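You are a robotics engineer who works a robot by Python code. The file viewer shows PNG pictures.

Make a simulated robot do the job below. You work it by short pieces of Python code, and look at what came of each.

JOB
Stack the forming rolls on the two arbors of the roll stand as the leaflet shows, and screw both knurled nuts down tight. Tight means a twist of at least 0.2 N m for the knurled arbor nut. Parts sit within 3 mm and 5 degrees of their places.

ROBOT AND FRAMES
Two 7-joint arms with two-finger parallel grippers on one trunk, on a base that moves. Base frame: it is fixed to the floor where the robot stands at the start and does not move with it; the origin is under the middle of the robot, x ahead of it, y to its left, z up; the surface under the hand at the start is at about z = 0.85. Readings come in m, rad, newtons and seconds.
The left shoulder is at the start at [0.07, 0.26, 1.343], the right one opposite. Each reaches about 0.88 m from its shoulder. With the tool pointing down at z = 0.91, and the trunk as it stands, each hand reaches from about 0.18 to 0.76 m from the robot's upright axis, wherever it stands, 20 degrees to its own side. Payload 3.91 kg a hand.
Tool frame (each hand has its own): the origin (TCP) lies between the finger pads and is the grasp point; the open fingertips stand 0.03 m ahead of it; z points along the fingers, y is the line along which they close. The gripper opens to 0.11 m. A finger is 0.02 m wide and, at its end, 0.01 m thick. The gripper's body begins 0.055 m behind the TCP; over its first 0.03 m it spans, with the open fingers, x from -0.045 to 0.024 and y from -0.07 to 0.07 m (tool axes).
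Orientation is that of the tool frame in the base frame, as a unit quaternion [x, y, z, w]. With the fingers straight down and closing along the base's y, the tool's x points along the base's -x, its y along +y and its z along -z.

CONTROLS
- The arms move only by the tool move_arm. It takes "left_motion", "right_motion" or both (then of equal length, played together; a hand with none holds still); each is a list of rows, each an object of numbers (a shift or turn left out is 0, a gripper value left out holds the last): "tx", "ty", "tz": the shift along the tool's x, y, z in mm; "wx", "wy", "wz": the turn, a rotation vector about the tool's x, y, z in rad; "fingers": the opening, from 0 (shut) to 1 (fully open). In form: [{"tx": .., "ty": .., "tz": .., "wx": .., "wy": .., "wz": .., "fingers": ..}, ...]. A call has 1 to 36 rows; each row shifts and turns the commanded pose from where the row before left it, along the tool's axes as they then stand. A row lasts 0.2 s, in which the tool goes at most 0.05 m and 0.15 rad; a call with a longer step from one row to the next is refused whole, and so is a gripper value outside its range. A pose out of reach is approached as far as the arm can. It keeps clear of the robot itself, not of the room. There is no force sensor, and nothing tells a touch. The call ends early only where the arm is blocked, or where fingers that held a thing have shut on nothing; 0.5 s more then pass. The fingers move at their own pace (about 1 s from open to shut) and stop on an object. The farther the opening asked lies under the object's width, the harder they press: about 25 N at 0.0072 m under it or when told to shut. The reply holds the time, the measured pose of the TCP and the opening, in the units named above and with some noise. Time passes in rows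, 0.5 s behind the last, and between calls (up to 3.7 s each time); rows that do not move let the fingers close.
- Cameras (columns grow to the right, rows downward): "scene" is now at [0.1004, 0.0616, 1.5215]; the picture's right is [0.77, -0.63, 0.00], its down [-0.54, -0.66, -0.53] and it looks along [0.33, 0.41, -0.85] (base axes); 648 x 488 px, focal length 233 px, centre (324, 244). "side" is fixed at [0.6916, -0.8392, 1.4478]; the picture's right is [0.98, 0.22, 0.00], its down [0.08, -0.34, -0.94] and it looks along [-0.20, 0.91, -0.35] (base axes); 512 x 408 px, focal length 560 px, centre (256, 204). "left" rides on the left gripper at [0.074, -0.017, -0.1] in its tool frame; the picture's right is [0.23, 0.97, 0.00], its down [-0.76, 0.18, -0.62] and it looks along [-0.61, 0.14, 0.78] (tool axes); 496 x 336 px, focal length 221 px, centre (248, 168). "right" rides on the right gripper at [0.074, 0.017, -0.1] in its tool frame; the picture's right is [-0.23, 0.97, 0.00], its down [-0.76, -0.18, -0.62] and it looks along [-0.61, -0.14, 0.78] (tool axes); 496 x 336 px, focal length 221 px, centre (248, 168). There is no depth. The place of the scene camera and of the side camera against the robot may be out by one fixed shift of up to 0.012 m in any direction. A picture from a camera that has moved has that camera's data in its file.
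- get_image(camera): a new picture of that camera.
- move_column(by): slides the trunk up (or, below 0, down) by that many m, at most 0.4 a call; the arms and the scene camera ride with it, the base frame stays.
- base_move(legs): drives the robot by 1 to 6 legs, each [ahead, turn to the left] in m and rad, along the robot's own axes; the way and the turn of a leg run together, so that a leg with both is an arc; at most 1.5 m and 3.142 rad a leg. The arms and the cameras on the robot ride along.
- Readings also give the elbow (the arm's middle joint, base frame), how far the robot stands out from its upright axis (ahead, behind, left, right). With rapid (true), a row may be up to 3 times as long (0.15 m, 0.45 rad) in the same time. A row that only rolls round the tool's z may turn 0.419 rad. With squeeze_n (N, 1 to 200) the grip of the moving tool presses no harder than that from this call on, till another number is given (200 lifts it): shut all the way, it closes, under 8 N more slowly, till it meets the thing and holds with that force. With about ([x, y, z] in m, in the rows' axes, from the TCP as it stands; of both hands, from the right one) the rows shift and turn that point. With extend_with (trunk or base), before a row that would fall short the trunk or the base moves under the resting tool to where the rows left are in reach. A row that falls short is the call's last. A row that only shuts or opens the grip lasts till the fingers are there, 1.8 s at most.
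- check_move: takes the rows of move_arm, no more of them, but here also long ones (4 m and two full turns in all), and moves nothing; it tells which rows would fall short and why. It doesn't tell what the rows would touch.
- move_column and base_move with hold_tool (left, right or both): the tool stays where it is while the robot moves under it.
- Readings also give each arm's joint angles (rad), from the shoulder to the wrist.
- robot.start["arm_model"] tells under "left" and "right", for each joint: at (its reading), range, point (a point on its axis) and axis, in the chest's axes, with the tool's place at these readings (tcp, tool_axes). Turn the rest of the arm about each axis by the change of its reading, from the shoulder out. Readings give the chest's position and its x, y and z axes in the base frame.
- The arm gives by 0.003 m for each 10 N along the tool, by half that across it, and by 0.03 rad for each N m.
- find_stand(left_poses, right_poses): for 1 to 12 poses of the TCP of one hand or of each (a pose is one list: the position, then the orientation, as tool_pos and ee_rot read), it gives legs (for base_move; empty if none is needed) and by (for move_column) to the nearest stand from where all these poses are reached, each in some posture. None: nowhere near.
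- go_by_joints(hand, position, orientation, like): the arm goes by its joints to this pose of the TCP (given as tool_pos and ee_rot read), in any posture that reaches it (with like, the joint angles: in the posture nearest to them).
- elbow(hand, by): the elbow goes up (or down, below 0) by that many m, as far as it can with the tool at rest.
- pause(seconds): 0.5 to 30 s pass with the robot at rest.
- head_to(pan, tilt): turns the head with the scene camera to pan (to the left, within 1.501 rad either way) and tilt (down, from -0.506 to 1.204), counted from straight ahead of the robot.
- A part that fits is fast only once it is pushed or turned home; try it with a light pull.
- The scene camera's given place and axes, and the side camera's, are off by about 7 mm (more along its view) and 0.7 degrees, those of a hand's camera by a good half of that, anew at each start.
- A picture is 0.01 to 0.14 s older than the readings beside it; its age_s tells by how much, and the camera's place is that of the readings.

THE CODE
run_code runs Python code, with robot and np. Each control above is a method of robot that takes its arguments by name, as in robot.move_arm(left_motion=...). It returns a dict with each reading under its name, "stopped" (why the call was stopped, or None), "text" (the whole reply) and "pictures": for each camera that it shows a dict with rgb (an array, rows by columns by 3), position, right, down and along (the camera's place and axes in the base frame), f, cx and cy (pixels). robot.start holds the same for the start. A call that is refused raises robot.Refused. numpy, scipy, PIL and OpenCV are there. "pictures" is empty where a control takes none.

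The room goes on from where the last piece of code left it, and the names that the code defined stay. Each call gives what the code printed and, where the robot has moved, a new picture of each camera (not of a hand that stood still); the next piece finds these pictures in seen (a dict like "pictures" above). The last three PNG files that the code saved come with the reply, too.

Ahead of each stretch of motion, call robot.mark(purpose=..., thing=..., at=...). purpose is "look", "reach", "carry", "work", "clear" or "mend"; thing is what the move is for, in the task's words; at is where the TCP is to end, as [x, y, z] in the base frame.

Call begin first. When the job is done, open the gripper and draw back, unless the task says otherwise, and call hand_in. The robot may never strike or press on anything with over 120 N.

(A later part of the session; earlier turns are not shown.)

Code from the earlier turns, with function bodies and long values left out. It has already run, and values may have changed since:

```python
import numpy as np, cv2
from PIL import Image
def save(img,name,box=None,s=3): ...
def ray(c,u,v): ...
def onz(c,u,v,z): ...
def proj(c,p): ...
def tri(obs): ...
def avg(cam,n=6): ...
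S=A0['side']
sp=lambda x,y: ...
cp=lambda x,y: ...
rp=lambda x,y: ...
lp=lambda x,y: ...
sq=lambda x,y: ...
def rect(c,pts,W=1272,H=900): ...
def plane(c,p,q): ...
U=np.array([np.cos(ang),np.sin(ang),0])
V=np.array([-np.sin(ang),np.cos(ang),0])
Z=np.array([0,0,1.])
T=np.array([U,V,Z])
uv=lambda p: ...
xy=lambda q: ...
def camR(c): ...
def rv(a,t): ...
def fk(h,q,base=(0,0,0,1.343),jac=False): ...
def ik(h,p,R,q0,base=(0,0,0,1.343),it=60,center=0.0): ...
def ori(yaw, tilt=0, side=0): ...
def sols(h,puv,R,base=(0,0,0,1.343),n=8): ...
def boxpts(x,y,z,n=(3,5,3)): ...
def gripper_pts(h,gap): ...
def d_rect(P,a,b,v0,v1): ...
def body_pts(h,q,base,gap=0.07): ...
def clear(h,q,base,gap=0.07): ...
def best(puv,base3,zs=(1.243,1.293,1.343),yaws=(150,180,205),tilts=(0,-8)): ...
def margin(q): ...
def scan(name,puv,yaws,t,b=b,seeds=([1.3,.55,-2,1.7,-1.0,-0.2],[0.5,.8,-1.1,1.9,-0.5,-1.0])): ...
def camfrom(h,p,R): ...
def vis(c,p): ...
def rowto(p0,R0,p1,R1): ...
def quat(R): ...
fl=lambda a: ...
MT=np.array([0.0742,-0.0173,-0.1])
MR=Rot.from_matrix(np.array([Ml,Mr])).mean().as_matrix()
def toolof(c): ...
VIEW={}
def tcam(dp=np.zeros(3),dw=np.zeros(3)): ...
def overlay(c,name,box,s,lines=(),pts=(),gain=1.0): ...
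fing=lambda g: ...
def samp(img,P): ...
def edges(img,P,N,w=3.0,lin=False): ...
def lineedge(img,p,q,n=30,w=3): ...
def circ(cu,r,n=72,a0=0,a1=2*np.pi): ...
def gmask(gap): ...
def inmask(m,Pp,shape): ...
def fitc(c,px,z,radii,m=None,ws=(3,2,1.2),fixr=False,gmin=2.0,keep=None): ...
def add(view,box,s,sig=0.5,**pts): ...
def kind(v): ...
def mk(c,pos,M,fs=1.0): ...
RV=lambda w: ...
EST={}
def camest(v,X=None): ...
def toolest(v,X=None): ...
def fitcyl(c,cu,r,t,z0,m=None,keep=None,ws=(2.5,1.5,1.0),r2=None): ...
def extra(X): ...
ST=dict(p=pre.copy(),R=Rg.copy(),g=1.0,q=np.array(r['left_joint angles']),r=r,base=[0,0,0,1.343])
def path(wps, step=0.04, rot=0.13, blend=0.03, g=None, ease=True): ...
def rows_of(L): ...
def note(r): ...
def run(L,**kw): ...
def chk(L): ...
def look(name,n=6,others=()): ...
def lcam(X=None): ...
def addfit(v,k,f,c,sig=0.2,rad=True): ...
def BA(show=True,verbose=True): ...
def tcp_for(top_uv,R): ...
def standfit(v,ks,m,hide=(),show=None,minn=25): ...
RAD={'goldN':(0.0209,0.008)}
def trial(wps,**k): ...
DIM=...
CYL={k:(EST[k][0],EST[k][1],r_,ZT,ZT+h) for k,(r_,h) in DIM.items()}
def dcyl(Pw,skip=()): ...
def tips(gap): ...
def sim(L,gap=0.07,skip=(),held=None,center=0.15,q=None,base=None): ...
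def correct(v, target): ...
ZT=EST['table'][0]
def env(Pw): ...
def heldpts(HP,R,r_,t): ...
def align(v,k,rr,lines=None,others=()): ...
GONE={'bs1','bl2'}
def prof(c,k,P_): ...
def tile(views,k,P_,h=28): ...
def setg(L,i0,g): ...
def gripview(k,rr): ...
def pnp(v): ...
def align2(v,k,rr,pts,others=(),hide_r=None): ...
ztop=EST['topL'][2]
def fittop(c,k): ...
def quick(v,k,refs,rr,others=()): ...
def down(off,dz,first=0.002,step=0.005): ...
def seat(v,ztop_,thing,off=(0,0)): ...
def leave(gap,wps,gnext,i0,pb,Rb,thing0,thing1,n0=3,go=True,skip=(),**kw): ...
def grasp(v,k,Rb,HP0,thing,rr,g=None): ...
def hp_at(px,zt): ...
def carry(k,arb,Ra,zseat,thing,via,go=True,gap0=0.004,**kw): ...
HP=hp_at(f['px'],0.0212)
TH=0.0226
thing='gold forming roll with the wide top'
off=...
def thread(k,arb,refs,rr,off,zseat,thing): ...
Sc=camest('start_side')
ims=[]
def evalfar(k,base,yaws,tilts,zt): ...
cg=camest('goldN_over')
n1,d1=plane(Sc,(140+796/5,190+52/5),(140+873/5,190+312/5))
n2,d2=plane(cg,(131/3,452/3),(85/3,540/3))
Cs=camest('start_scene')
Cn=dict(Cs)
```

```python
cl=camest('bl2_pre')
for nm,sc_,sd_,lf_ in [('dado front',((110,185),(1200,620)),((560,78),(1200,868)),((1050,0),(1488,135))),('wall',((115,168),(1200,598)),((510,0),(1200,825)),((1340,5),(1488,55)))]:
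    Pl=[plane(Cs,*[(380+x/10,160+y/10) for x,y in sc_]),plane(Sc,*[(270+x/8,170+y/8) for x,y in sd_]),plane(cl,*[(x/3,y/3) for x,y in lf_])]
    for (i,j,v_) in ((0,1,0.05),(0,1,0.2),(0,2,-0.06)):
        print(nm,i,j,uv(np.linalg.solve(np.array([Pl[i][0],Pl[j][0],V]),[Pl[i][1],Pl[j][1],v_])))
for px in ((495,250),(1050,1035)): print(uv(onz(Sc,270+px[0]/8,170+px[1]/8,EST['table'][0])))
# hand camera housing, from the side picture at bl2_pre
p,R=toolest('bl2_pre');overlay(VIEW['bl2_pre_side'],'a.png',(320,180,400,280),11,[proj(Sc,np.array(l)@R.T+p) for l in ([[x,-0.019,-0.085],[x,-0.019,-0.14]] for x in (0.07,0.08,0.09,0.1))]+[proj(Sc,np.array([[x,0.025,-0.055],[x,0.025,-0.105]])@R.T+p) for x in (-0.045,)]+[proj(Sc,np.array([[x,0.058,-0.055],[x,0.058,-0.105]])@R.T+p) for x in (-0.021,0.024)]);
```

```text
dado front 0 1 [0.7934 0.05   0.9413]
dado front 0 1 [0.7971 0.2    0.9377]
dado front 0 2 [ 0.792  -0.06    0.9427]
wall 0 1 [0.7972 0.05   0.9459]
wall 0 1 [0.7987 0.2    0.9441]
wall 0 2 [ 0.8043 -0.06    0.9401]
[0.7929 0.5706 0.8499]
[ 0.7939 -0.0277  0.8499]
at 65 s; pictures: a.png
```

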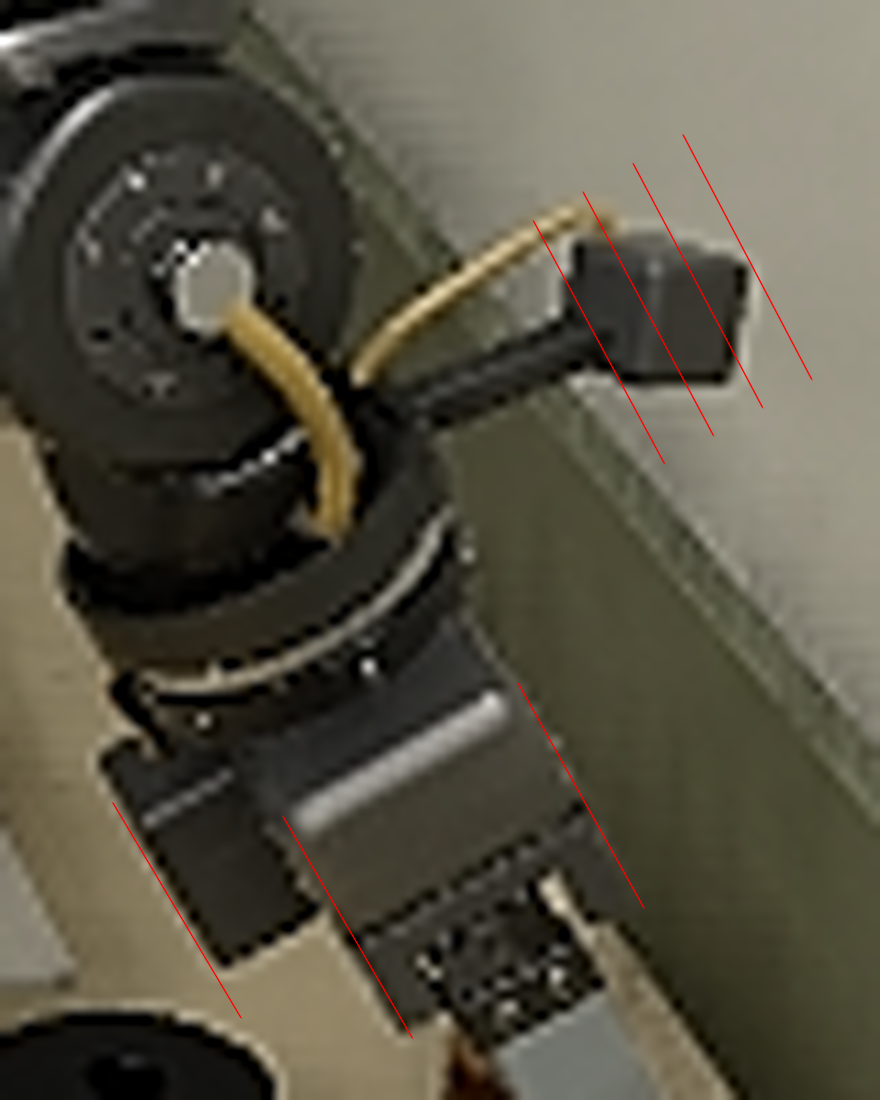

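```python
def env(Pw):
    Pq=Pw[:,:3]@T.T;r=Pw[:,3]
    leaf=np.minimum(d_rect(Pq,(0.479,0.85),(0.634,1.116),0.123,0.554),d_rect(Pq,(0.667,0.85),(0.603,1.06),0.20,0.475))
    dado=np.hypot(np.maximum(0.792-Pq[:,0],0),np.maximum(Pq[:,2]-0.945,0))
    return (leaf-r).min(),(np.minimum(0.801-Pq[:,0],dado)-r).min()
def gripper_pts(h,gap):
    s=-1 if h=='left' else 1;g=gap/2
    L=[boxpts((-0.021,0.024),(-0.058,0.058),(-0.10,-0.055),(5,11,4)),boxpts((-0.045,-0.02),(-0.022,0.022),(-0.10,-0.062),(3,6,4)),
       np.array([[0,0,-0.115,0.036],[0,0,-0.14,0.036],[0.083,s*0.019,-0.112,0.018],[0.05,s*0.012,-0.122,0.012]])]
    for k in (-1,1): L.append(boxpts((-0.012,0.012),(k*g,k*(g+0.015)),(-0.055,0.003),(2,2,6)))
    return np.vstack(L)
def evalfar(k,base,yaws,tilts,zt,xs=(0,-0.003)):
    out=[]
    for y in yaws:
      for t in tilts:
        for x in xs:
            R=ori(y,t);p=xy(EST[k])-R@[x,0,zt]
            q,ok=ik('left',p,R,[1.4,.55,-2.1,0.9,-1.1,0.3,2],base,it=40,center=0.15)
            if ok: c_=clear('left',q,base,0.06);out.append((float((c_+[0,0,0.004,0]).min().round(4)),y,t,x,c_.round(3),q.round(2)))
    return sorted(out,key=lambda o:-o[0])
for base in [(0,0,0,1.343),(0.08,0,0,1.343)]:
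    print(base)
    for o in evalfar('silS',base,range(120,245,10),(0,-3,-6,-9),0.0205)[:10]: print('  ',o)
```

```text
(0, 0, 0, 1.343)
   (0.0147, 210, -6, -0.003, array([0.016, 0.017, 0.011, 0.036]), array([ 1.23,  0.66, -1.63,  0.75, -1.14, -0.08,  2.53]))
   (0.0145, 210, -6, 0, array([0.019, 0.015, 0.011, 0.033]), array([ 1.24,  0.65, -1.63,  0.73, -1.13, -0.07,  2.51]))
   (0.013, 200, -3, -0.003, array([0.014, 0.013, 0.014, 0.027]), array([ 1.27,  0.62, -1.74,  0.67, -1.12,  0.08,  2.34]))
   (0.0124, 210, -3, -0.003, array([0.023, 0.012, 0.014, 0.026]), array([ 1.26,  0.61, -1.7 ,  0.63, -1.15,  0.05,  2.48]))
   (0.0119, 210, -9, 0, array([0.012, 0.018, 0.008, 0.042]), array([ 1.22,  0.69, -1.59,  0.83, -1.12, -0.17,  2.55]))
   (0.011, 220, -9, -0.003, array([0.024, 0.013, 0.007, 0.041]), array([ 1.2 ,  0.67, -1.54,  0.79, -1.16, -0.21,  2.7 ]))
   (0.0108, 220, -9, 0, array([0.026, 0.011, 0.008, 0.039]), array([ 1.21,  0.66, -1.55,  0.77, -1.16, -0.2 ,  2.69]))
   (0.0106, 200, -3, 0, array([0.016, 0.011, 0.015, 0.024]), array([ 1.27,  0.61, -1.76,  0.63, -1.12,  0.1 ,  2.33]))
   (0.0103, 180, 0, 0, array([0.013, 0.01 , 0.015, 0.014]), array([ 1.32,  0.54, -2.03,  0.54, -1.05,  0.36,  2.05]))
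   (0.0102, 190, 0, -0.003, array([0.014, 0.01 , 0.015, 0.017]), array([ 1.31,  0.55, -1.95,  0.55, -1.09,  0.3 ,  2.19]))
(0.08, 0, 0, 1.343)
   (0.0161, 210, -6, -0.003, array([0.016, 0.017, 0.019, 0.032]), array([ 1.19,  0.92, -1.62,  1.28, -1.13, -0.22,  2.77]))
   (0.0145, 210, -6, 0, array([0.019, 0.015, 0.02 , 0.03 ]), array([ 1.19,  0.91, -1.62,  1.27, -1.13, -0.21,  2.76]))
   (0.013, 200, -3, -0.003, array([0.014, 0.013, 0.024, 0.025]), array([ 1.22,  0.91, -1.67,  1.24, -1.11, -0.13,  2.57]))
   (0.013, 220, -9, -0.003, array([0.024, 0.013, 0.014, 0.035]), array([ 1.15,  0.91, -1.55,  1.3 , -1.17, -0.32,  2.96]))
   (0.0124, 210, -3, -0.003, array([0.023, 0.012, 0.024, 0.023]), array([ 1.2 ,  0.9 , -1.64,  1.23, -1.14, -0.14,  2.74]))
   (0.012, 210, -9, 0, array([0.012, 0.018, 0.015, 0.039]), array([ 1.17,  0.93, -1.6 ,  1.32, -1.11, -0.29,  2.79]))
   (0.0108, 220, -9, 0, array([0.026, 0.011, 0.016, 0.033]), array([ 1.15,  0.91, -1.56,  1.29, -1.16, -0.31,  2.95]))
   (0.0106, 200, -3, 0, array([0.016, 0.011, 0.025, 0.023]), array([ 1.22,  0.9 , -1.67,  1.22, -1.11, -0.12,  2.56]))
   (0.0103, 180, 0, 0, array([0.013, 0.01 , 0.032, 0.013]), array([ 1.27,  0.87, -1.77,  1.16, -1.1 , -0.01,  2.21]))
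   (0.0102, 190, 0, -0.003, array([0.014, 0.01 , 0.03 , 0.015]), array([ 1.26,  0.88, -1.74,  1.18, -1.12, -0.03,  2.38]))
at 65 s; pictures: none, as the robot has not moved
```

```python
Rb=ori(207,-5);HP0=np.array([-0.002,0,0.0205]);pb=xy(EST['silS'])-Rb@HP0
ent=xy((0.722,0.07,0.945))
wps=[(ST['p']+0.092*Z,ST['R']),(xy((0.47,-0.035,1.025)),ori(125,-2)),(xy((0.66,-0.015,0.975)),ori(192,-5)),(ent,Rb),(pb+xy((-0.005,-0.02,0.045)),Rb),(pb+xy((-0.004,0,0.028)),Rb)]
L=setg(path(wps,rot=0.145,blend=0.04),5,0.06)
Lo=[(ST['p'],ST['R'],0.074/0.11)]
q=ST['q'].copy()
for i,(p,R,g) in enumerate(L+[(pb,Rb,None)]):
    q,ok=ik('left',p,R,q,ST['base'],it=15,center=0.15);print(i,uv(p).round(3),clear('left',q,ST['base'],0.06).round(3),q.round(2),ok)
sim(Lo+L+[(pb,Rb,None)]);print(chk(L+[(pb,Rb,None)]))
Ra=ori(105,-5);pa=xy((*EST['topL'][:2],ztop+0.016+0.02))-Ra@HP0
print(chk(L+[(pb,Rb,None)]+L[::-1][:-9]+[(pa,Ra,None),(pa-0.08*Z,Ra,None)]));print(ik('left',pa,Ra,ST['q'],ST['base'],it=30,center=0.15))
```

```text
0 [ 0.363 -0.026  0.95 ] [0.182 0.373 0.169 0.224] [ 1.53  0.13 -2.07  2.13 -1.15 -0.29  2.1 ] True
1 [ 0.363 -0.026  0.989] [0.194 0.377 0.202 0.223] [ 1.63  0.13 -2.04  2.21 -1.16 -0.22  2.17] True
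2 [ 0.369 -0.027  1.015] [0.199 0.371 0.227 0.223] [ 1.71  0.15 -2.02  2.24 -1.15 -0.15  2.21] True
3 [ 0.385 -0.028  1.023] [0.189 0.357 0.233 0.222] [ 1.74  0.18 -2.02  2.21 -1.13 -0.12  2.29] True
4 [ 0.405 -0.03   1.023] [0.176 0.336 0.231 0.22 ] [ 1.74  0.2  -2.03  2.16 -1.11 -0.1   2.36] True
5 [ 0.425 -0.031  1.024] [0.163 0.315 0.226 0.218] [ 1.75  0.23 -2.04  2.11 -1.11 -0.08  2.43] True
6 [ 0.444 -0.033  1.024] [0.153 0.296 0.214 0.216] [ 1.75  0.25 -2.04  2.05 -1.1  -0.06  2.5 ] True
7 [ 0.464 -0.034  1.024] [0.142 0.278 0.2   0.215] [ 1.74  0.27 -2.04  1.99 -1.1  -0.04  2.57] True
8 [ 0.486 -0.033  1.021] [0.13  0.259 0.185 0.214] [ 1.73  0.29 -2.04  1.93 -1.11 -0.03  2.64] True
9 [ 0.509 -0.031  1.015] [0.116 0.24  0.168 0.212] [ 1.71  0.31 -2.04  1.85 -1.11 -0.02  2.7 ] True
10 [ 0.532 -0.028  1.009] [0.103 0.222 0.152 0.211] [ 1.69  0.32 -2.04  1.77 -1.12 -0.02  2.76] True
11 [ 0.555 -0.026  1.003] [0.094 0.199 0.137 0.206] [ 1.67  0.32 -2.03  1.68 -1.13 -0.01  2.81] True
12 [ 0.578 -0.024  0.996] [0.087 0.177 0.124 0.185] [ 1.65  0.32 -2.02  1.59 -1.14 -0.    2.87] True
13 [ 0.602 -0.021  0.99 ] [0.083 0.156 0.114 0.163] [ 1.62  0.32 -2.    1.48 -1.15  0.01  2.92] True
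14 [ 0.625 -0.019  0.984] [0.084 0.136 0.106 0.141] [ 1.59  0.31 -1.98  1.37 -1.17  0.02  2.97] True
15 [ 0.648 -0.015  0.978] [0.083 0.111 0.099 0.119] [ 1.53  0.3  -1.9   1.22 -1.23 -0.01  2.97] False
16 [0.671 0.002 0.969] [0.075 0.087 0.084 0.096] [ 1.49  0.3  -1.86  1.1  -1.25 -0.02  2.97] False
17 [0.693 0.031 0.959] [0.062 0.063 0.062 0.073] [ 1.47  0.33 -1.85  1.   -1.23 -0.    2.95] True
18 [0.713 0.062 0.949] [0.06  0.043 0.046 0.053] [ 1.44  0.35 -1.85  0.89 -1.22  0.02  2.92] True
19 [0.723 0.098 0.943] [0.054 0.033 0.032 0.043] [ 1.42  0.41 -1.83  0.88 -1.21  0.01  2.88] True
20 [0.725 0.137 0.94 ] [0.05  0.031 0.027 0.041] [ 1.41  0.5  -1.81  0.92 -1.21 -0.01  2.83] True
21 [0.726 0.177 0.937] [0.036 0.03  0.028 0.04 ] [ 1.4   0.57 -1.8   0.95 -1.19 -0.01  2.78] True
22 [0.728 0.216 0.933] [0.038 0.028 0.029 0.038] [ 1.39  0.64 -1.79  0.95 -1.18 -0.01  2.71] True
23 [0.729 0.253 0.926] [0.024 0.027 0.03  0.037] [ 1.37  0.7  -1.79  0.93 -1.16  0.    2.64] True
24 [0.73  0.269 0.914] [0.02  0.026 0.032 0.036] [ 1.34  0.7  -1.78  0.88 -1.14  0.01  2.59] True
25 [0.734 0.269 0.886] [0.016 0.015 0.014 0.032] [ 1.28  0.65 -1.77  0.75 -1.09  0.04  2.53] True
min grip-leaf, grip-wall, arm-leaf, arm-wall, margin, ok [0.016 0.015 0.014 0.032 0.03  0.   ] at [26 26 26 26 16 16] of 27 q end [ 1.28  0.65 -1.77  0.75 -1.09  0.04  2.53] {'bs1': 0.02, 'bl2': 0.025, 'silS': 0.009, 'goldW': 0.006, 'arbL': 0.023, 'arbR': 0.009, 'goldNb': 0.024}
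every row is in reach
every row is in reach
(array([ 1.7901,  0.2801, -2.1132,  2.4731, -1.0555, -0.305 ,  2.662 ]), True)
at 65 s; pictures: scene, side
```

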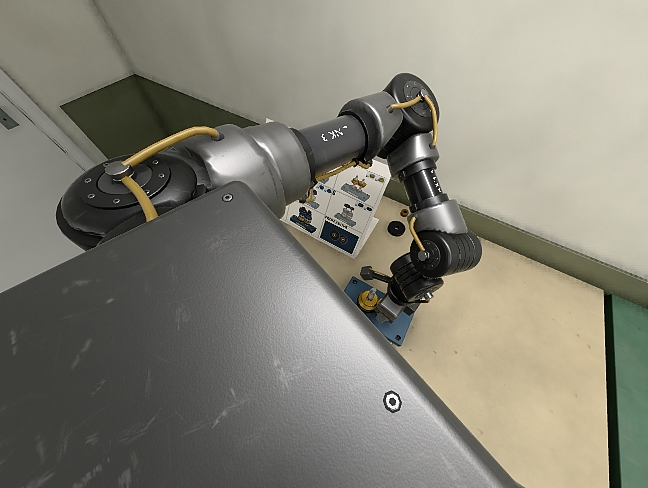

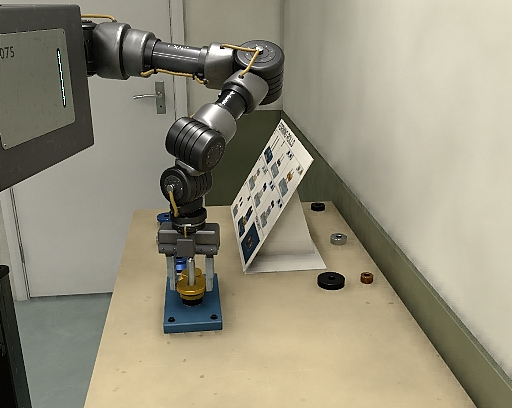

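```python
wps=[(ST['p']+0.092*Z,ST['R']),(xy((0.47,-0.035,1.025)),ori(112,-2)),(xy((0.66,-0.015,0.978)),ori(172,-5)),(ent+0.004*Z,ori(190,-5)),(pb+xy((-0.005,-0.02,0.048)),Rb),(pb+xy((-0.004,0,0.028)),Rb)]
L=setg(path(wps,rot=0.145,blend=0.04),5,0.06)
sim(Lo+L+[(pb,Rb,None)]);t=chk(L+[(pb,Rb,None)]);print(t);assert t=='every row is in reach'
ie=max(i for i,l in enumerate(L) if uv(l[0])[1]<0.06);print(ie,len(L),uv(L[ie][0]))
robot.mark(purpose='clear',thing='gold forming roll with the wide top',at=fl(L[2][0]));run(Lo+L[:3])
robot.mark(purpose='reach',thing='small silver forming roll',at=fl(pb));run(L[3:ie+1])
print(clear('left',ST['q'],ST['base'],0.06));sim(L[ie+1:],0.06)
```

```text
min grip-leaf, grip-wall, arm-leaf, arm-wall, margin, ok [0.016 0.015 0.014 0.032 0.284 1.   ] at [24 24 24 24  3  0] of 25 q end [ 1.29  0.65 -1.8   0.76 -1.08  0.05  2.54] {'bs1': 0.02, 'bl2': 0.025, 'silS': 0.009, 'goldW': 0.006, 'arbL': 0.023, 'arbR': 0.009, 'goldNb': 0.024}
every row is in reach
15 23 [0.6969 0.0356 0.9607]
t 66.8 stopped None uv [ 0.3736 -0.0282  1.0154] err mm [ 2.1 -1.1  0.9] rot err [-0.004 -0.001  0.003] gap 0.0744 q [ 1.68  0.16 -1.98  2.23 -1.19 -0.15  2.18] elbow [0.519 0.13  1.372] chest 1.3432
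  >> left joints allow a turn about the tool's z of [5.061, -0.698]
t 69.9 stopped None uv [0.6998 0.0357 0.9588] err mm [ 2.8  0.1 -1.9] rot err [ 0.001 -0.002  0.005] gap 0.0602 q [ 1.52  0.34 -1.99  1.04 -1.12  0.09  2.7 ] elbow [0.526 0.201 1.311] chest 1.3419
  >> left joints allow a turn about the tool's z of [5.934, -0.524]
[0.0633 0.0623 0.0551 0.0694]
min grip-leaf, grip-wall, arm-leaf, arm-wall, margin, ok [0.02  0.026 0.027 0.036 0.292 1.   ] at [6 6 2 6 0 0] of 7 q end [ 1.36  0.7  -1.82  0.89 -1.12  0.03  2.61] {'silS': 0.02}
at 70 s; pictures: scene, left, side
```

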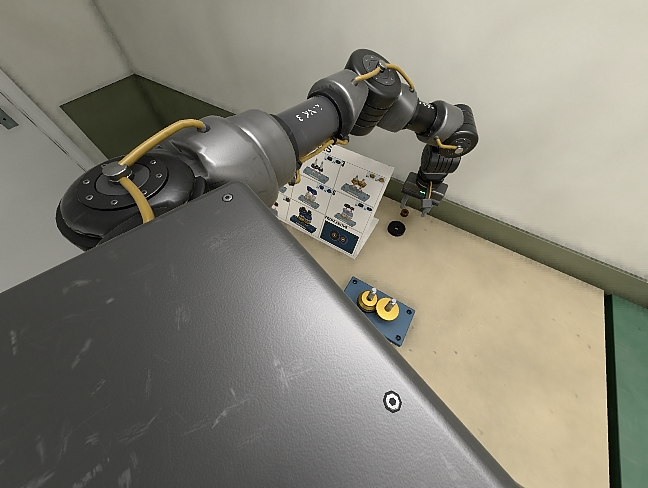

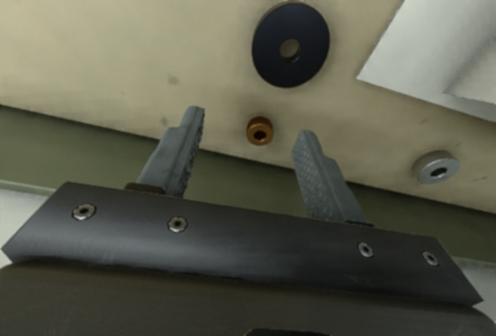

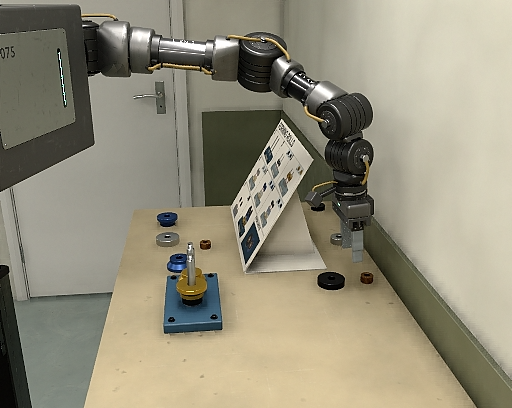

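```python
v='mouth';c=look(v);RAD.update(silS=(0.021,0.0082),bl1=(0.0298,),silL=(0.0296,0.0082),nut1=(0.0133,0.0063),nut2=(0.0133,0.0063))
F=standfit(v,('bl1','nut2','silS'),gmask(0.06));pnp(v);c=camest(v)
E,g,o,t=lineedge(c['rgb'],(3,187),(45,195),n=8,w=3);print(E)
overlay(c,'a.png',(0,150,100,230),10,[proj(c,np.array([xy((u_,v_,0.942)) for v_ in (-0.3,0.0)])) for u_ in (0.793,0.802)]);
Lr=[(p-0.0015*U,R,g) for p,R,g in L[ie+1:]]
n3,d3=plane(cl,(1340/3,5/3),(1488/3,55/3));o,d=ray(c,*E[len(E)//2]);pw=uv(o+d*(d3-n3@o)/(n3@d));print('wall',pw)
if pw[0]>0.794:
    run(Lr)
    v='silS_pre';c=look(v,others=('side',));print(clear('left',ST['q'],ST['base'],0.06))
    F=standfit(v,('silS',),gmask(0.06))
    overlay(c,'b.png',(0,0,496,250),3,sum([f['lines'] for f in F.values()],[]));overlay(VIEW[v+'_side'],'c.png',(240,50,400,260),6);
```

```text
mouth cam-cmd [ 3.1  1.3 -1.3] [ 0.0005 -0.0023  0.0046]
   bl1 d mm [-0.3  0.2] r [29.8] 0.1 [71] True
   nut2 d mm [-0.1  0.2] r [13.8  5.8] 0.25 [72, 72] True
   silS d mm [-0.   1.7] r [21.3  7.2] 0.24 [72, 72] True
pnp ['bl1', 'nut2', 'silS'] [ 0.5 -0.5 -0.9 -0.7 -0.3 -0.5] cost 2.3 est-cmd [ 3.4  0.6 -2.2]
[[  2.5863 189.1717]
 [  8.6519 189.9703]
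 [ 14.632  191.2177]
 [ 20.681  192.1032]
 [ 26.7248 193.0161]
 [ 32.7668 193.9388]
 [ 38.7553 195.142 ]
 [ 44.826  195.9136]]
wall [ 0.8077 -0.1252  0.9355]
t 71.9 stopped None uv [0.7304 0.2681 0.9124] err mm [ 2.1 -0.5 -1.4] rot err [0.001 0.003 0.003] gap 0.0602 q [ 1.42  0.69 -2.02  0.93 -1.02  0.14  2.71] elbow [0.512 0.331 1.282] chest 1.3422
  >> left joints allow a turn about the tool's z of [5.934, -0.524]
silS_pre cam-cmd [ 3.   0.1 -1. ] [0.0007 0.0031 0.0019]
[0.0201 0.0262 0.0324 0.0358]
   silS d mm [-0.2  0.6] r [21.1  7.9] 0.23 [72, 72] True
at 72 s; pictures: scene, left, side, a.png, b.png, c.png
```

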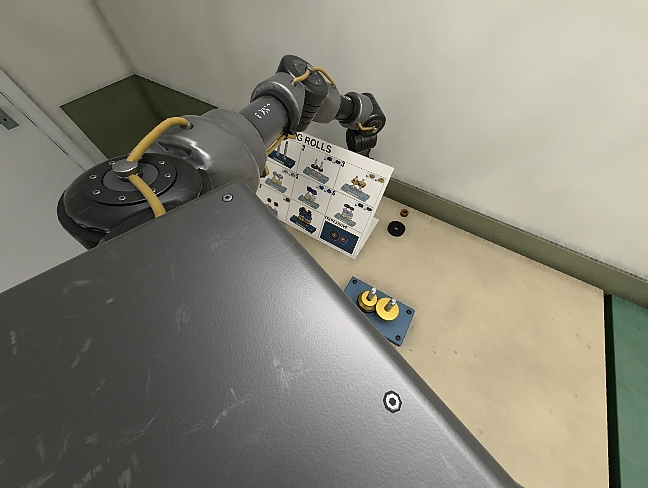

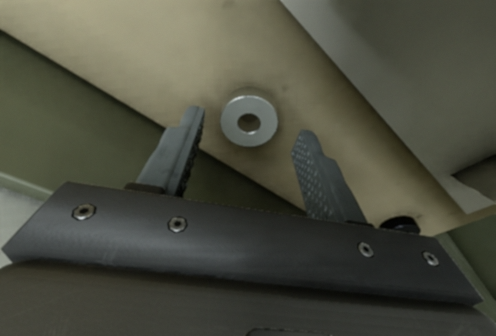

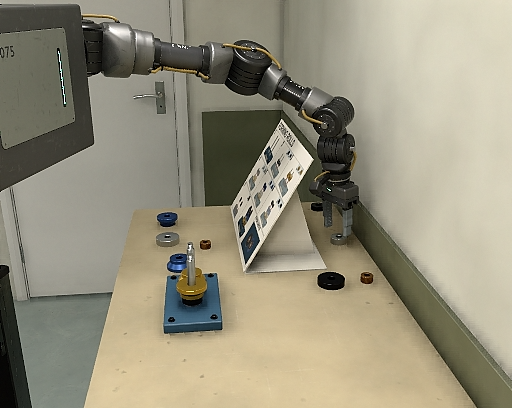

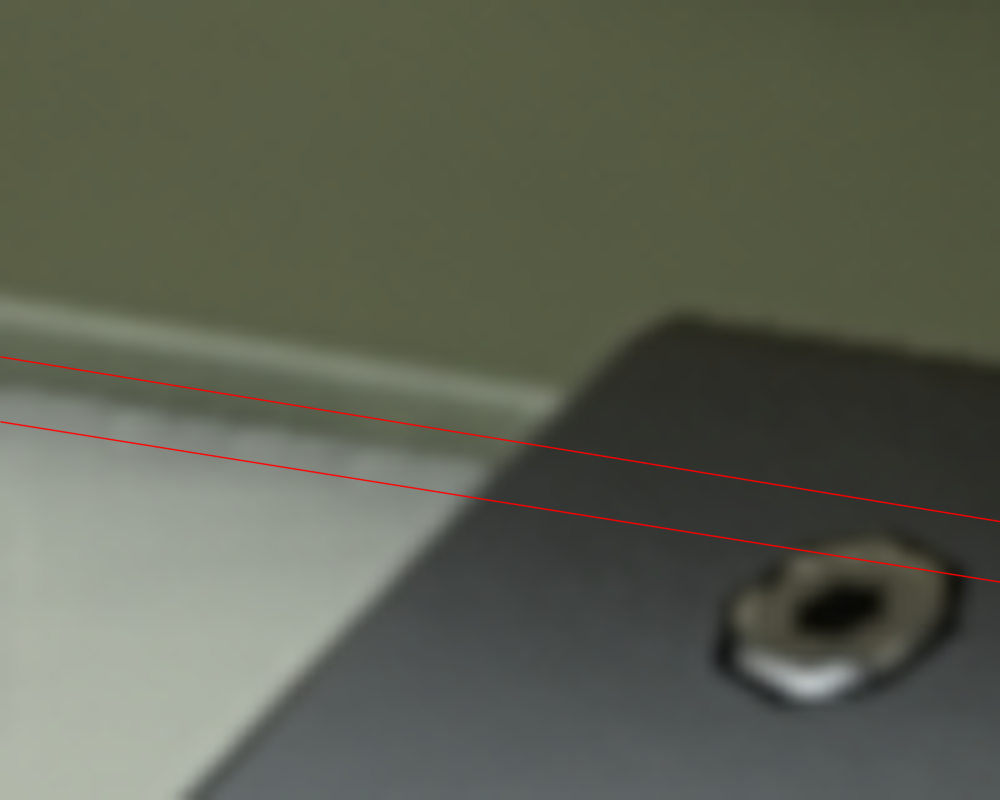

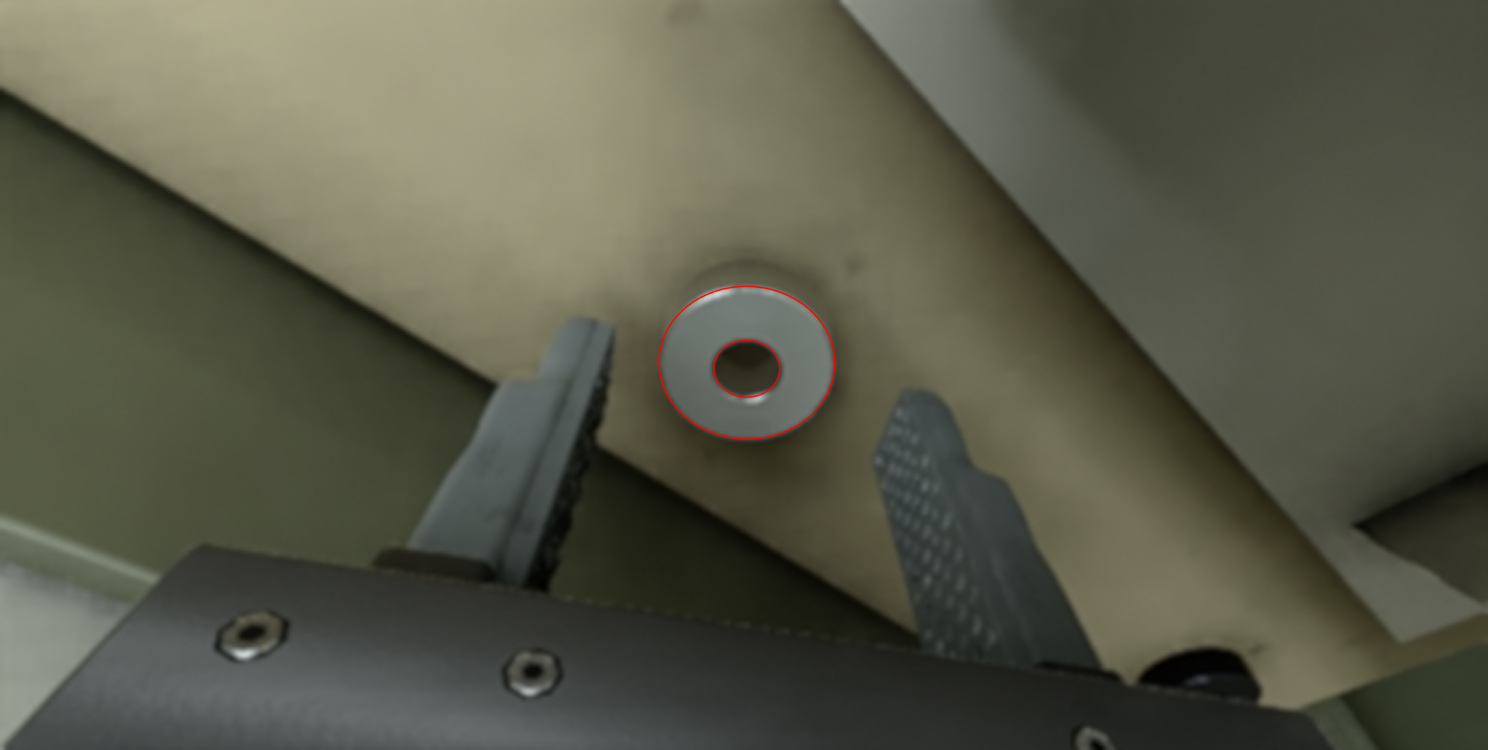

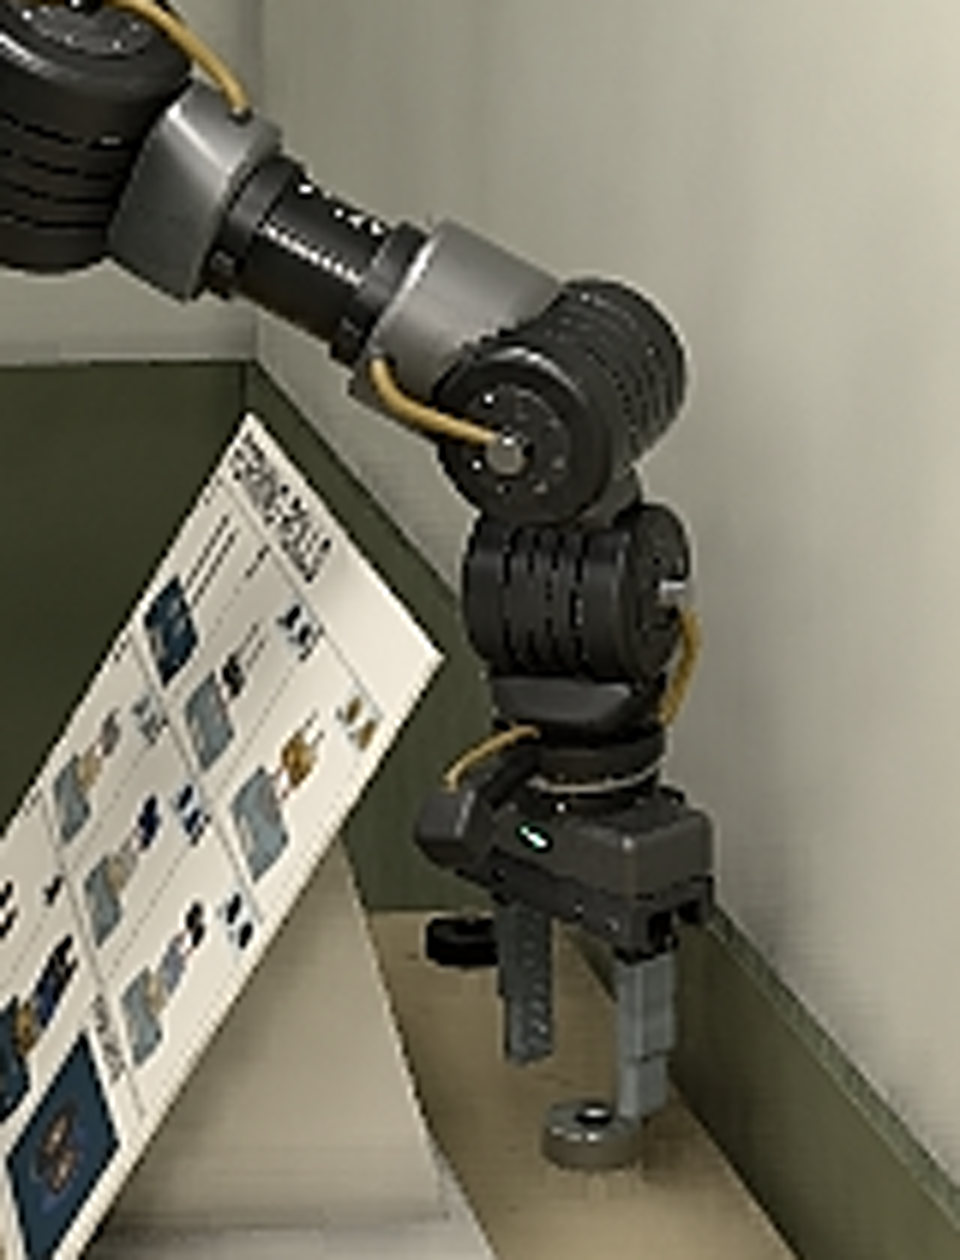

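```python
add(v,(0,0),3,1.0,bs2=(1212,690))
BA(['silS','bs2','bl1','nut2'],verbose=False)
thing='small silver forming roll'
hp,f,f2=grasp(v,'silS',Rb,np.array([-0.001,0,0.0205]),thing,(0.021,0.0082))
print(clear('left',ST['q'],ST['base'],0.045))
```

```text
cost 92.74241061124397 676 277
cam_left [-4.2 -1.8  2.7 -5.9 -2.8 -1.9  0.6] +- [0.3 0.2 0.6 0.9 1.  0.9 2.2]
gap [ 2.2 -0.2 -0.6] +- [0.4 0.4 0.1]
bl1 [665.2  56.6 862.8] +- [0.4 0.3 0.7]
bs2 [733.  507.2 862.8] +- [1.5 2.8 0.7]
nut2 [745.7  57.9 865.4] +- [0.4 0.4 0.7]
silS [737.  270.9 865.6] +- [0.5 0.6 0.7]
table [849.8] +- [0.6]
t 73.6 stopped None uv [0.7337 0.2705 0.8855] err mm [ 1.9  0.6 -1.5] rot err [-0.001  0.004  0.005] gap 0.041 q [ 1.36  0.64 -2.02  0.81 -0.98  0.18  2.66] elbow [0.51  0.314 1.26 ] chest 1.3422
  >> left joints allow a turn about the tool's z of [5.934, -5.236]
silS_grip cam-cmd [ 3.   1.2 -0.8] [-0.0014  0.0016  0.0035]
[0.7362 0.2719 0.8656] was [0.737  0.2709 0.8656] [0.0213 0.0081] [251.0482 140.7739] [45, 72] 0.25449941396440334
hole [250.8807 141.3266] [0.0084] 0.11371272522781431
in tool [-0.0005  0.0002  0.0204]
[0.0168 0.0138 0.0143 0.031 ]
at 74 s; pictures: scene, left, side, a.png
```

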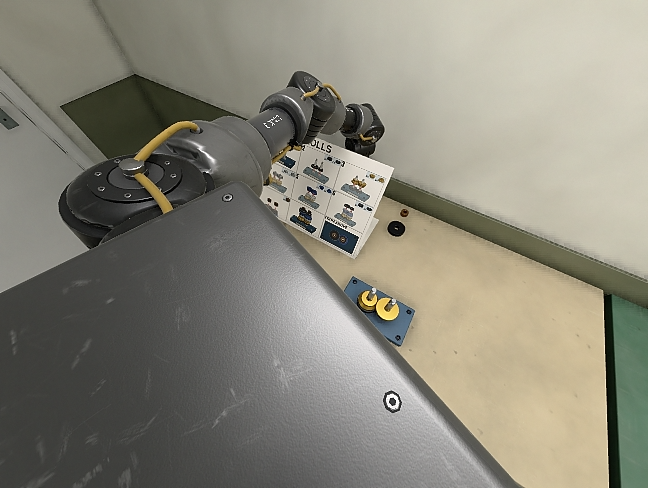

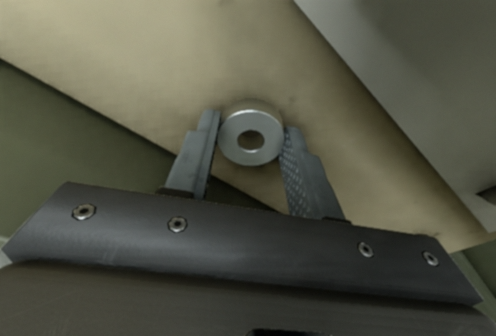

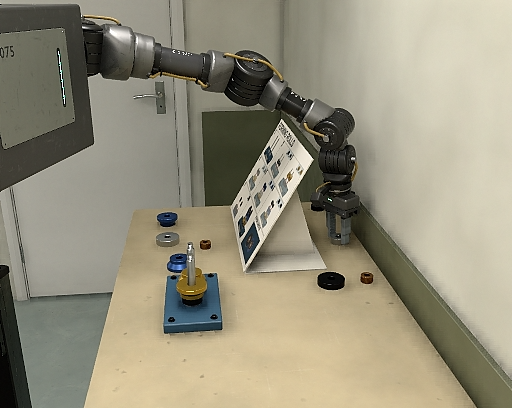

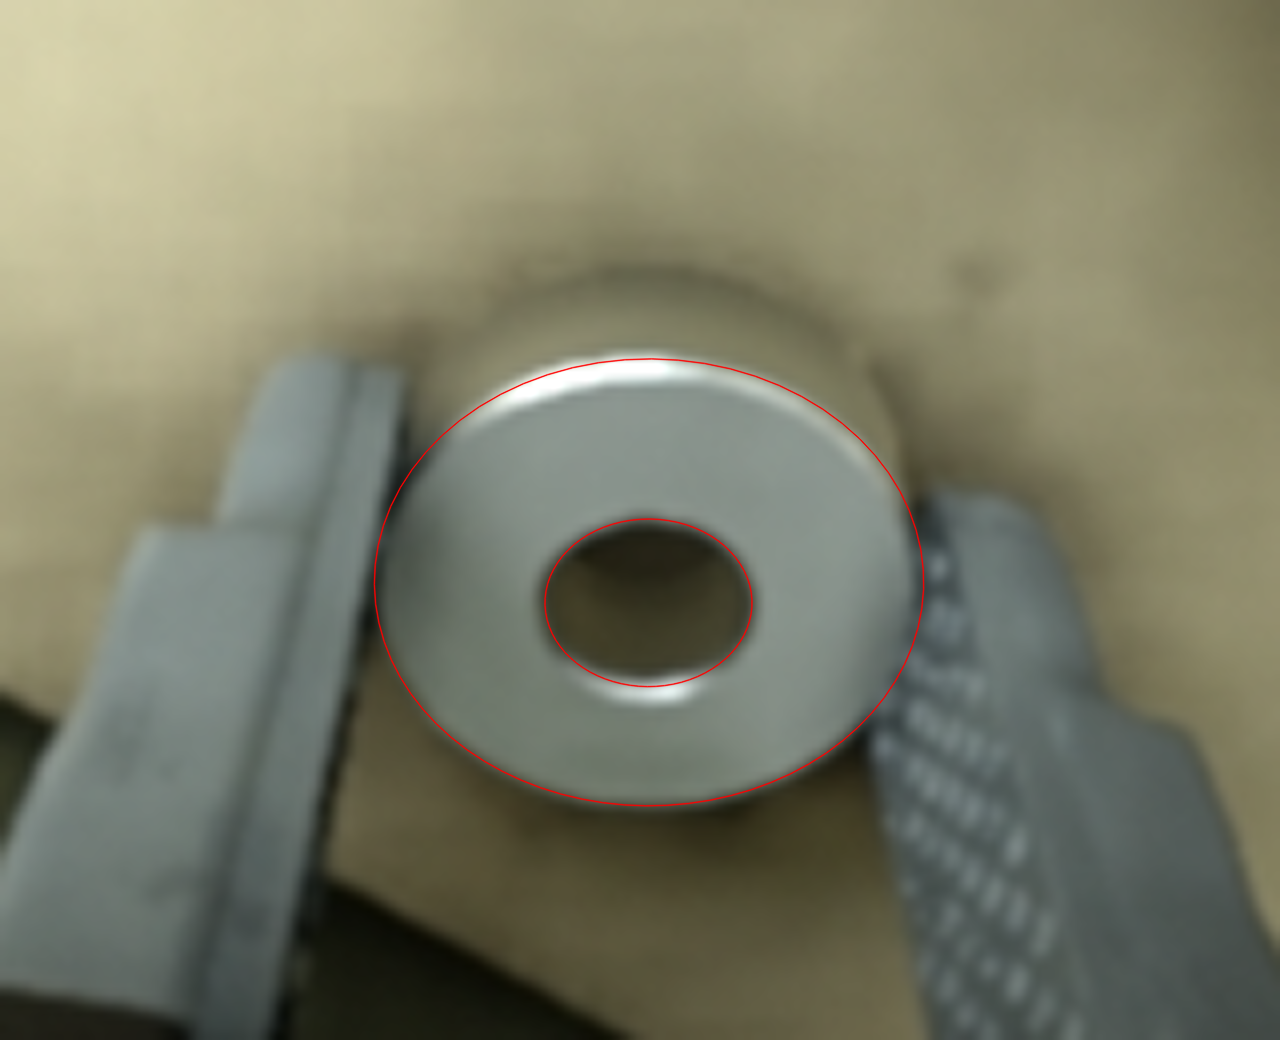

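```python
HP=hp_at((f['px']+f2['px'])/2,0.0203);print(HP);TH=0.016;HELD=heldpts(HP,Rb,0.021,TH);GONE.add('silS')
def camat(p,R):
    e=EST['cam_left'];return mk(VIEW['start'],p+R@(MT+e[:3]),R@RV(e[3:6])@MR)
for y in (45,60,90,110,120):
    Ra=ori(y,-5);p4=tcp_for((*EST['topL'][:2],ztop+TH+0.004),Ra);cc=camat(p4,Ra)
    print(y,[(k,proj(cc,xy(EST[k])).round()) for k in ('topR','sFL','sBL','sFR','sBR')],ik('left',p4+0.015*Z,Ra,VIEW['goldW_over']['q'],ST['base'],it=30,center=0.15))
Ra=ori(110,-5)
via=lambda p4:[(ST['p']+xy((-0.004,0,0.025)),Rb),(ST['p']+xy((-0.005,-0.03,0.052)),Rb),(ent+xy((-0.002,0,0.008)),ori(190,-5)),(xy((0.65,-0.005,0.99)),ori(170,-5)),(xy((0.47,0.0,1.035)),ori(128,-5))]
carry('silS','topL',Ra,0.927,thing,via,go=False,rot=0.14,blend=0.04)
```

```text
[-0.0006  0.0001  0.0203]
45 [('topR', array([284., 171.])), ('sFL', array([183.,  36.])), ('sBL', array([256., -23.])), ('sFR', array([268., 154.])), ('sBR', array([324., 129.]))] (array([ 1.7562,  0.3433, -2.0586,  2.4081, -1.0619, -0.1818,  1.5117]), True)
60 [('topR', array([268., 175.])), ('sFL', array([191.,  16.])), ('sBL', array([278., -17.])), ('sFR', array([246., 155.])), ('sBR', array([304., 142.]))] (array([ 1.7607,  0.3386, -2.0687,  2.4253, -1.0567, -0.2161,  1.7888]), True)
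90 [('topR', array([236., 176.])), ('sFL', array([222., -15.])), ('sBL', array([311.,  12.])), ('sFR', array([203., 144.])), ('sBR', array([260., 155.]))] (array([ 1.776 ,  0.3051, -2.0958,  2.4563, -1.0546, -0.2803,  2.3645]), True)
110 [('topR', array([216., 169.])), ('sFL', array([251., -23.])), ('sBL', array([321.,  39.])), ('sFR', array([176., 126.])), ('sBR', array([231., 153.]))] (array([ 1.7932,  0.2657, -2.1216,  2.4707, -1.0526, -0.312 ,  2.7589]), True)
120 [('topR', array([206., 164.])), ('sFL', array([266., -21.])), ('sBL', array([322.,  52.])), ('sFR', array([164., 113.])), ('sBR', array([216., 149.]))] (array([ 1.803 ,  0.2428, -2.135 ,  2.4752, -1.0513, -0.3223,  2.957 ]), True)
min grip-leaf, grip-wall, arm-leaf, arm-wall, margin, ok [0.017 0.027 0.026 0.037 0.039 1.   ] at [ 0  0  4  0 17  0] of 19 q end [ 1.7   0.29 -2.07  2.45 -1.13 -0.34  2.75] {'arbL': 0.013, 'arbR': 0.024}
min grip-leaf, grip-wall, arm-leaf, arm-wall, margin, ok [0.134 0.374 0.162 0.211 0.105 1.   ] at [2 2 2 1 0 0] of 3 q end [ 1.54  0.29 -2.17  2.31 -1.07 -0.49  2.59] {'bl2': 0.023, 'goldN': 0.001, 'goldW': 0.002, 'arbL': 0.012, 'arbR': 0.023, 'goldNb': 0.016}
every row is in reach 19
at 74 s; pictures: scene, side
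```

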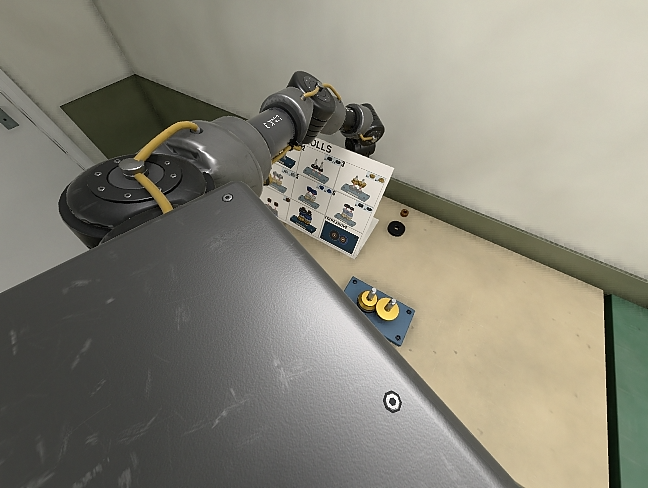

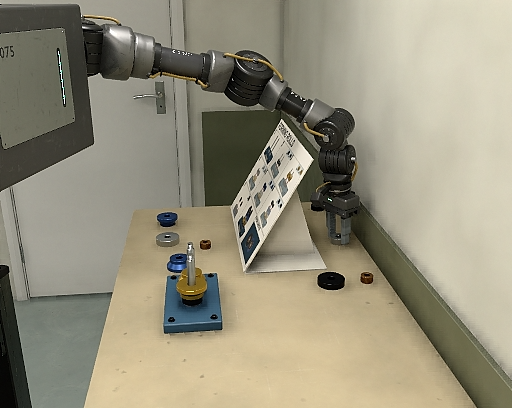

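```python
Ra=ori(95,-5)
via=lambda p4:[(ST['p']+xy((-0.004,0,0.025)),Rb),(ST['p']+xy((-0.005,-0.03,0.052)),Rb),(ent+xy((-0.002,0,0.008)),ori(188,-5)),(xy((0.65,-0.005,0.99)),ori(165,-5)),(xy((0.47,0.0,1.035)),ori(118,-5))]
if carry('silS','topL',Ra,0.927,thing,via,rot=0.14,blend=0.04,step=0.036):
    v='silS_over';off,ez=quick(v,'topL',['topR'],(0.0209,0.0084))
    F=standfit(v,('sBL',),gmask(0.041))
```

```text
min grip-leaf, grip-wall, arm-leaf, arm-wall, margin, ok [0.017 0.027 0.026 0.037 0.049 1.   ] at [ 0  0  5  0 19  0] of 21 q end [ 1.7   0.31 -2.07  2.44 -1.11 -0.32  2.45] {'arbL': 0.013, 'arbR': 0.024}
min grip-leaf, grip-wall, arm-leaf, arm-wall, margin, ok [0.135 0.374 0.16  0.21  0.115 1.   ] at [2 2 2 1 0 0] of 3 q end [ 1.53  0.31 -2.15  2.3  -1.05 -0.47  2.29] {'bl2': 0.023, 'goldN': 0.001, 'goldW': 0.002, 'arbL': 0.012, 'arbR': 0.023, 'goldNb': 0.016}
every row is in reach 21
t 78.3 stopped None uv [0.3639 0.0305 1.015 ] err mm [ 1.5  0.8 -1.8] rot err [-0.003 -0.002 -0.   ] gap 0.041 q [ 1.64  0.34 -1.99  2.44 -1.2  -0.32  2.46] elbow [0.53  0.192 1.358] chest 1.3419
  >> left joints allow a turn about the tool's z of [5.411, -0.524]
silS_over cam-cmd [ 1.6  1.  -1.7] [-0.0026  0.0009  0.    ]
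   topR d mm [-0.3  0.8] r [5.] 0.1 [72]
pnp ['topR'] [ 0.2 -0.3  0.3 -0.1 -0.1  0. ] cost 0.5 est-cmd [ 1.7  0.6 -1.5]
offset [ -0.7235  -0.6402 -18.2467]
   sBL d mm [-0.3  0.6] r [7.1] 0.09 [72] True
at 78 s; pictures: scene, left, side, a.png
```

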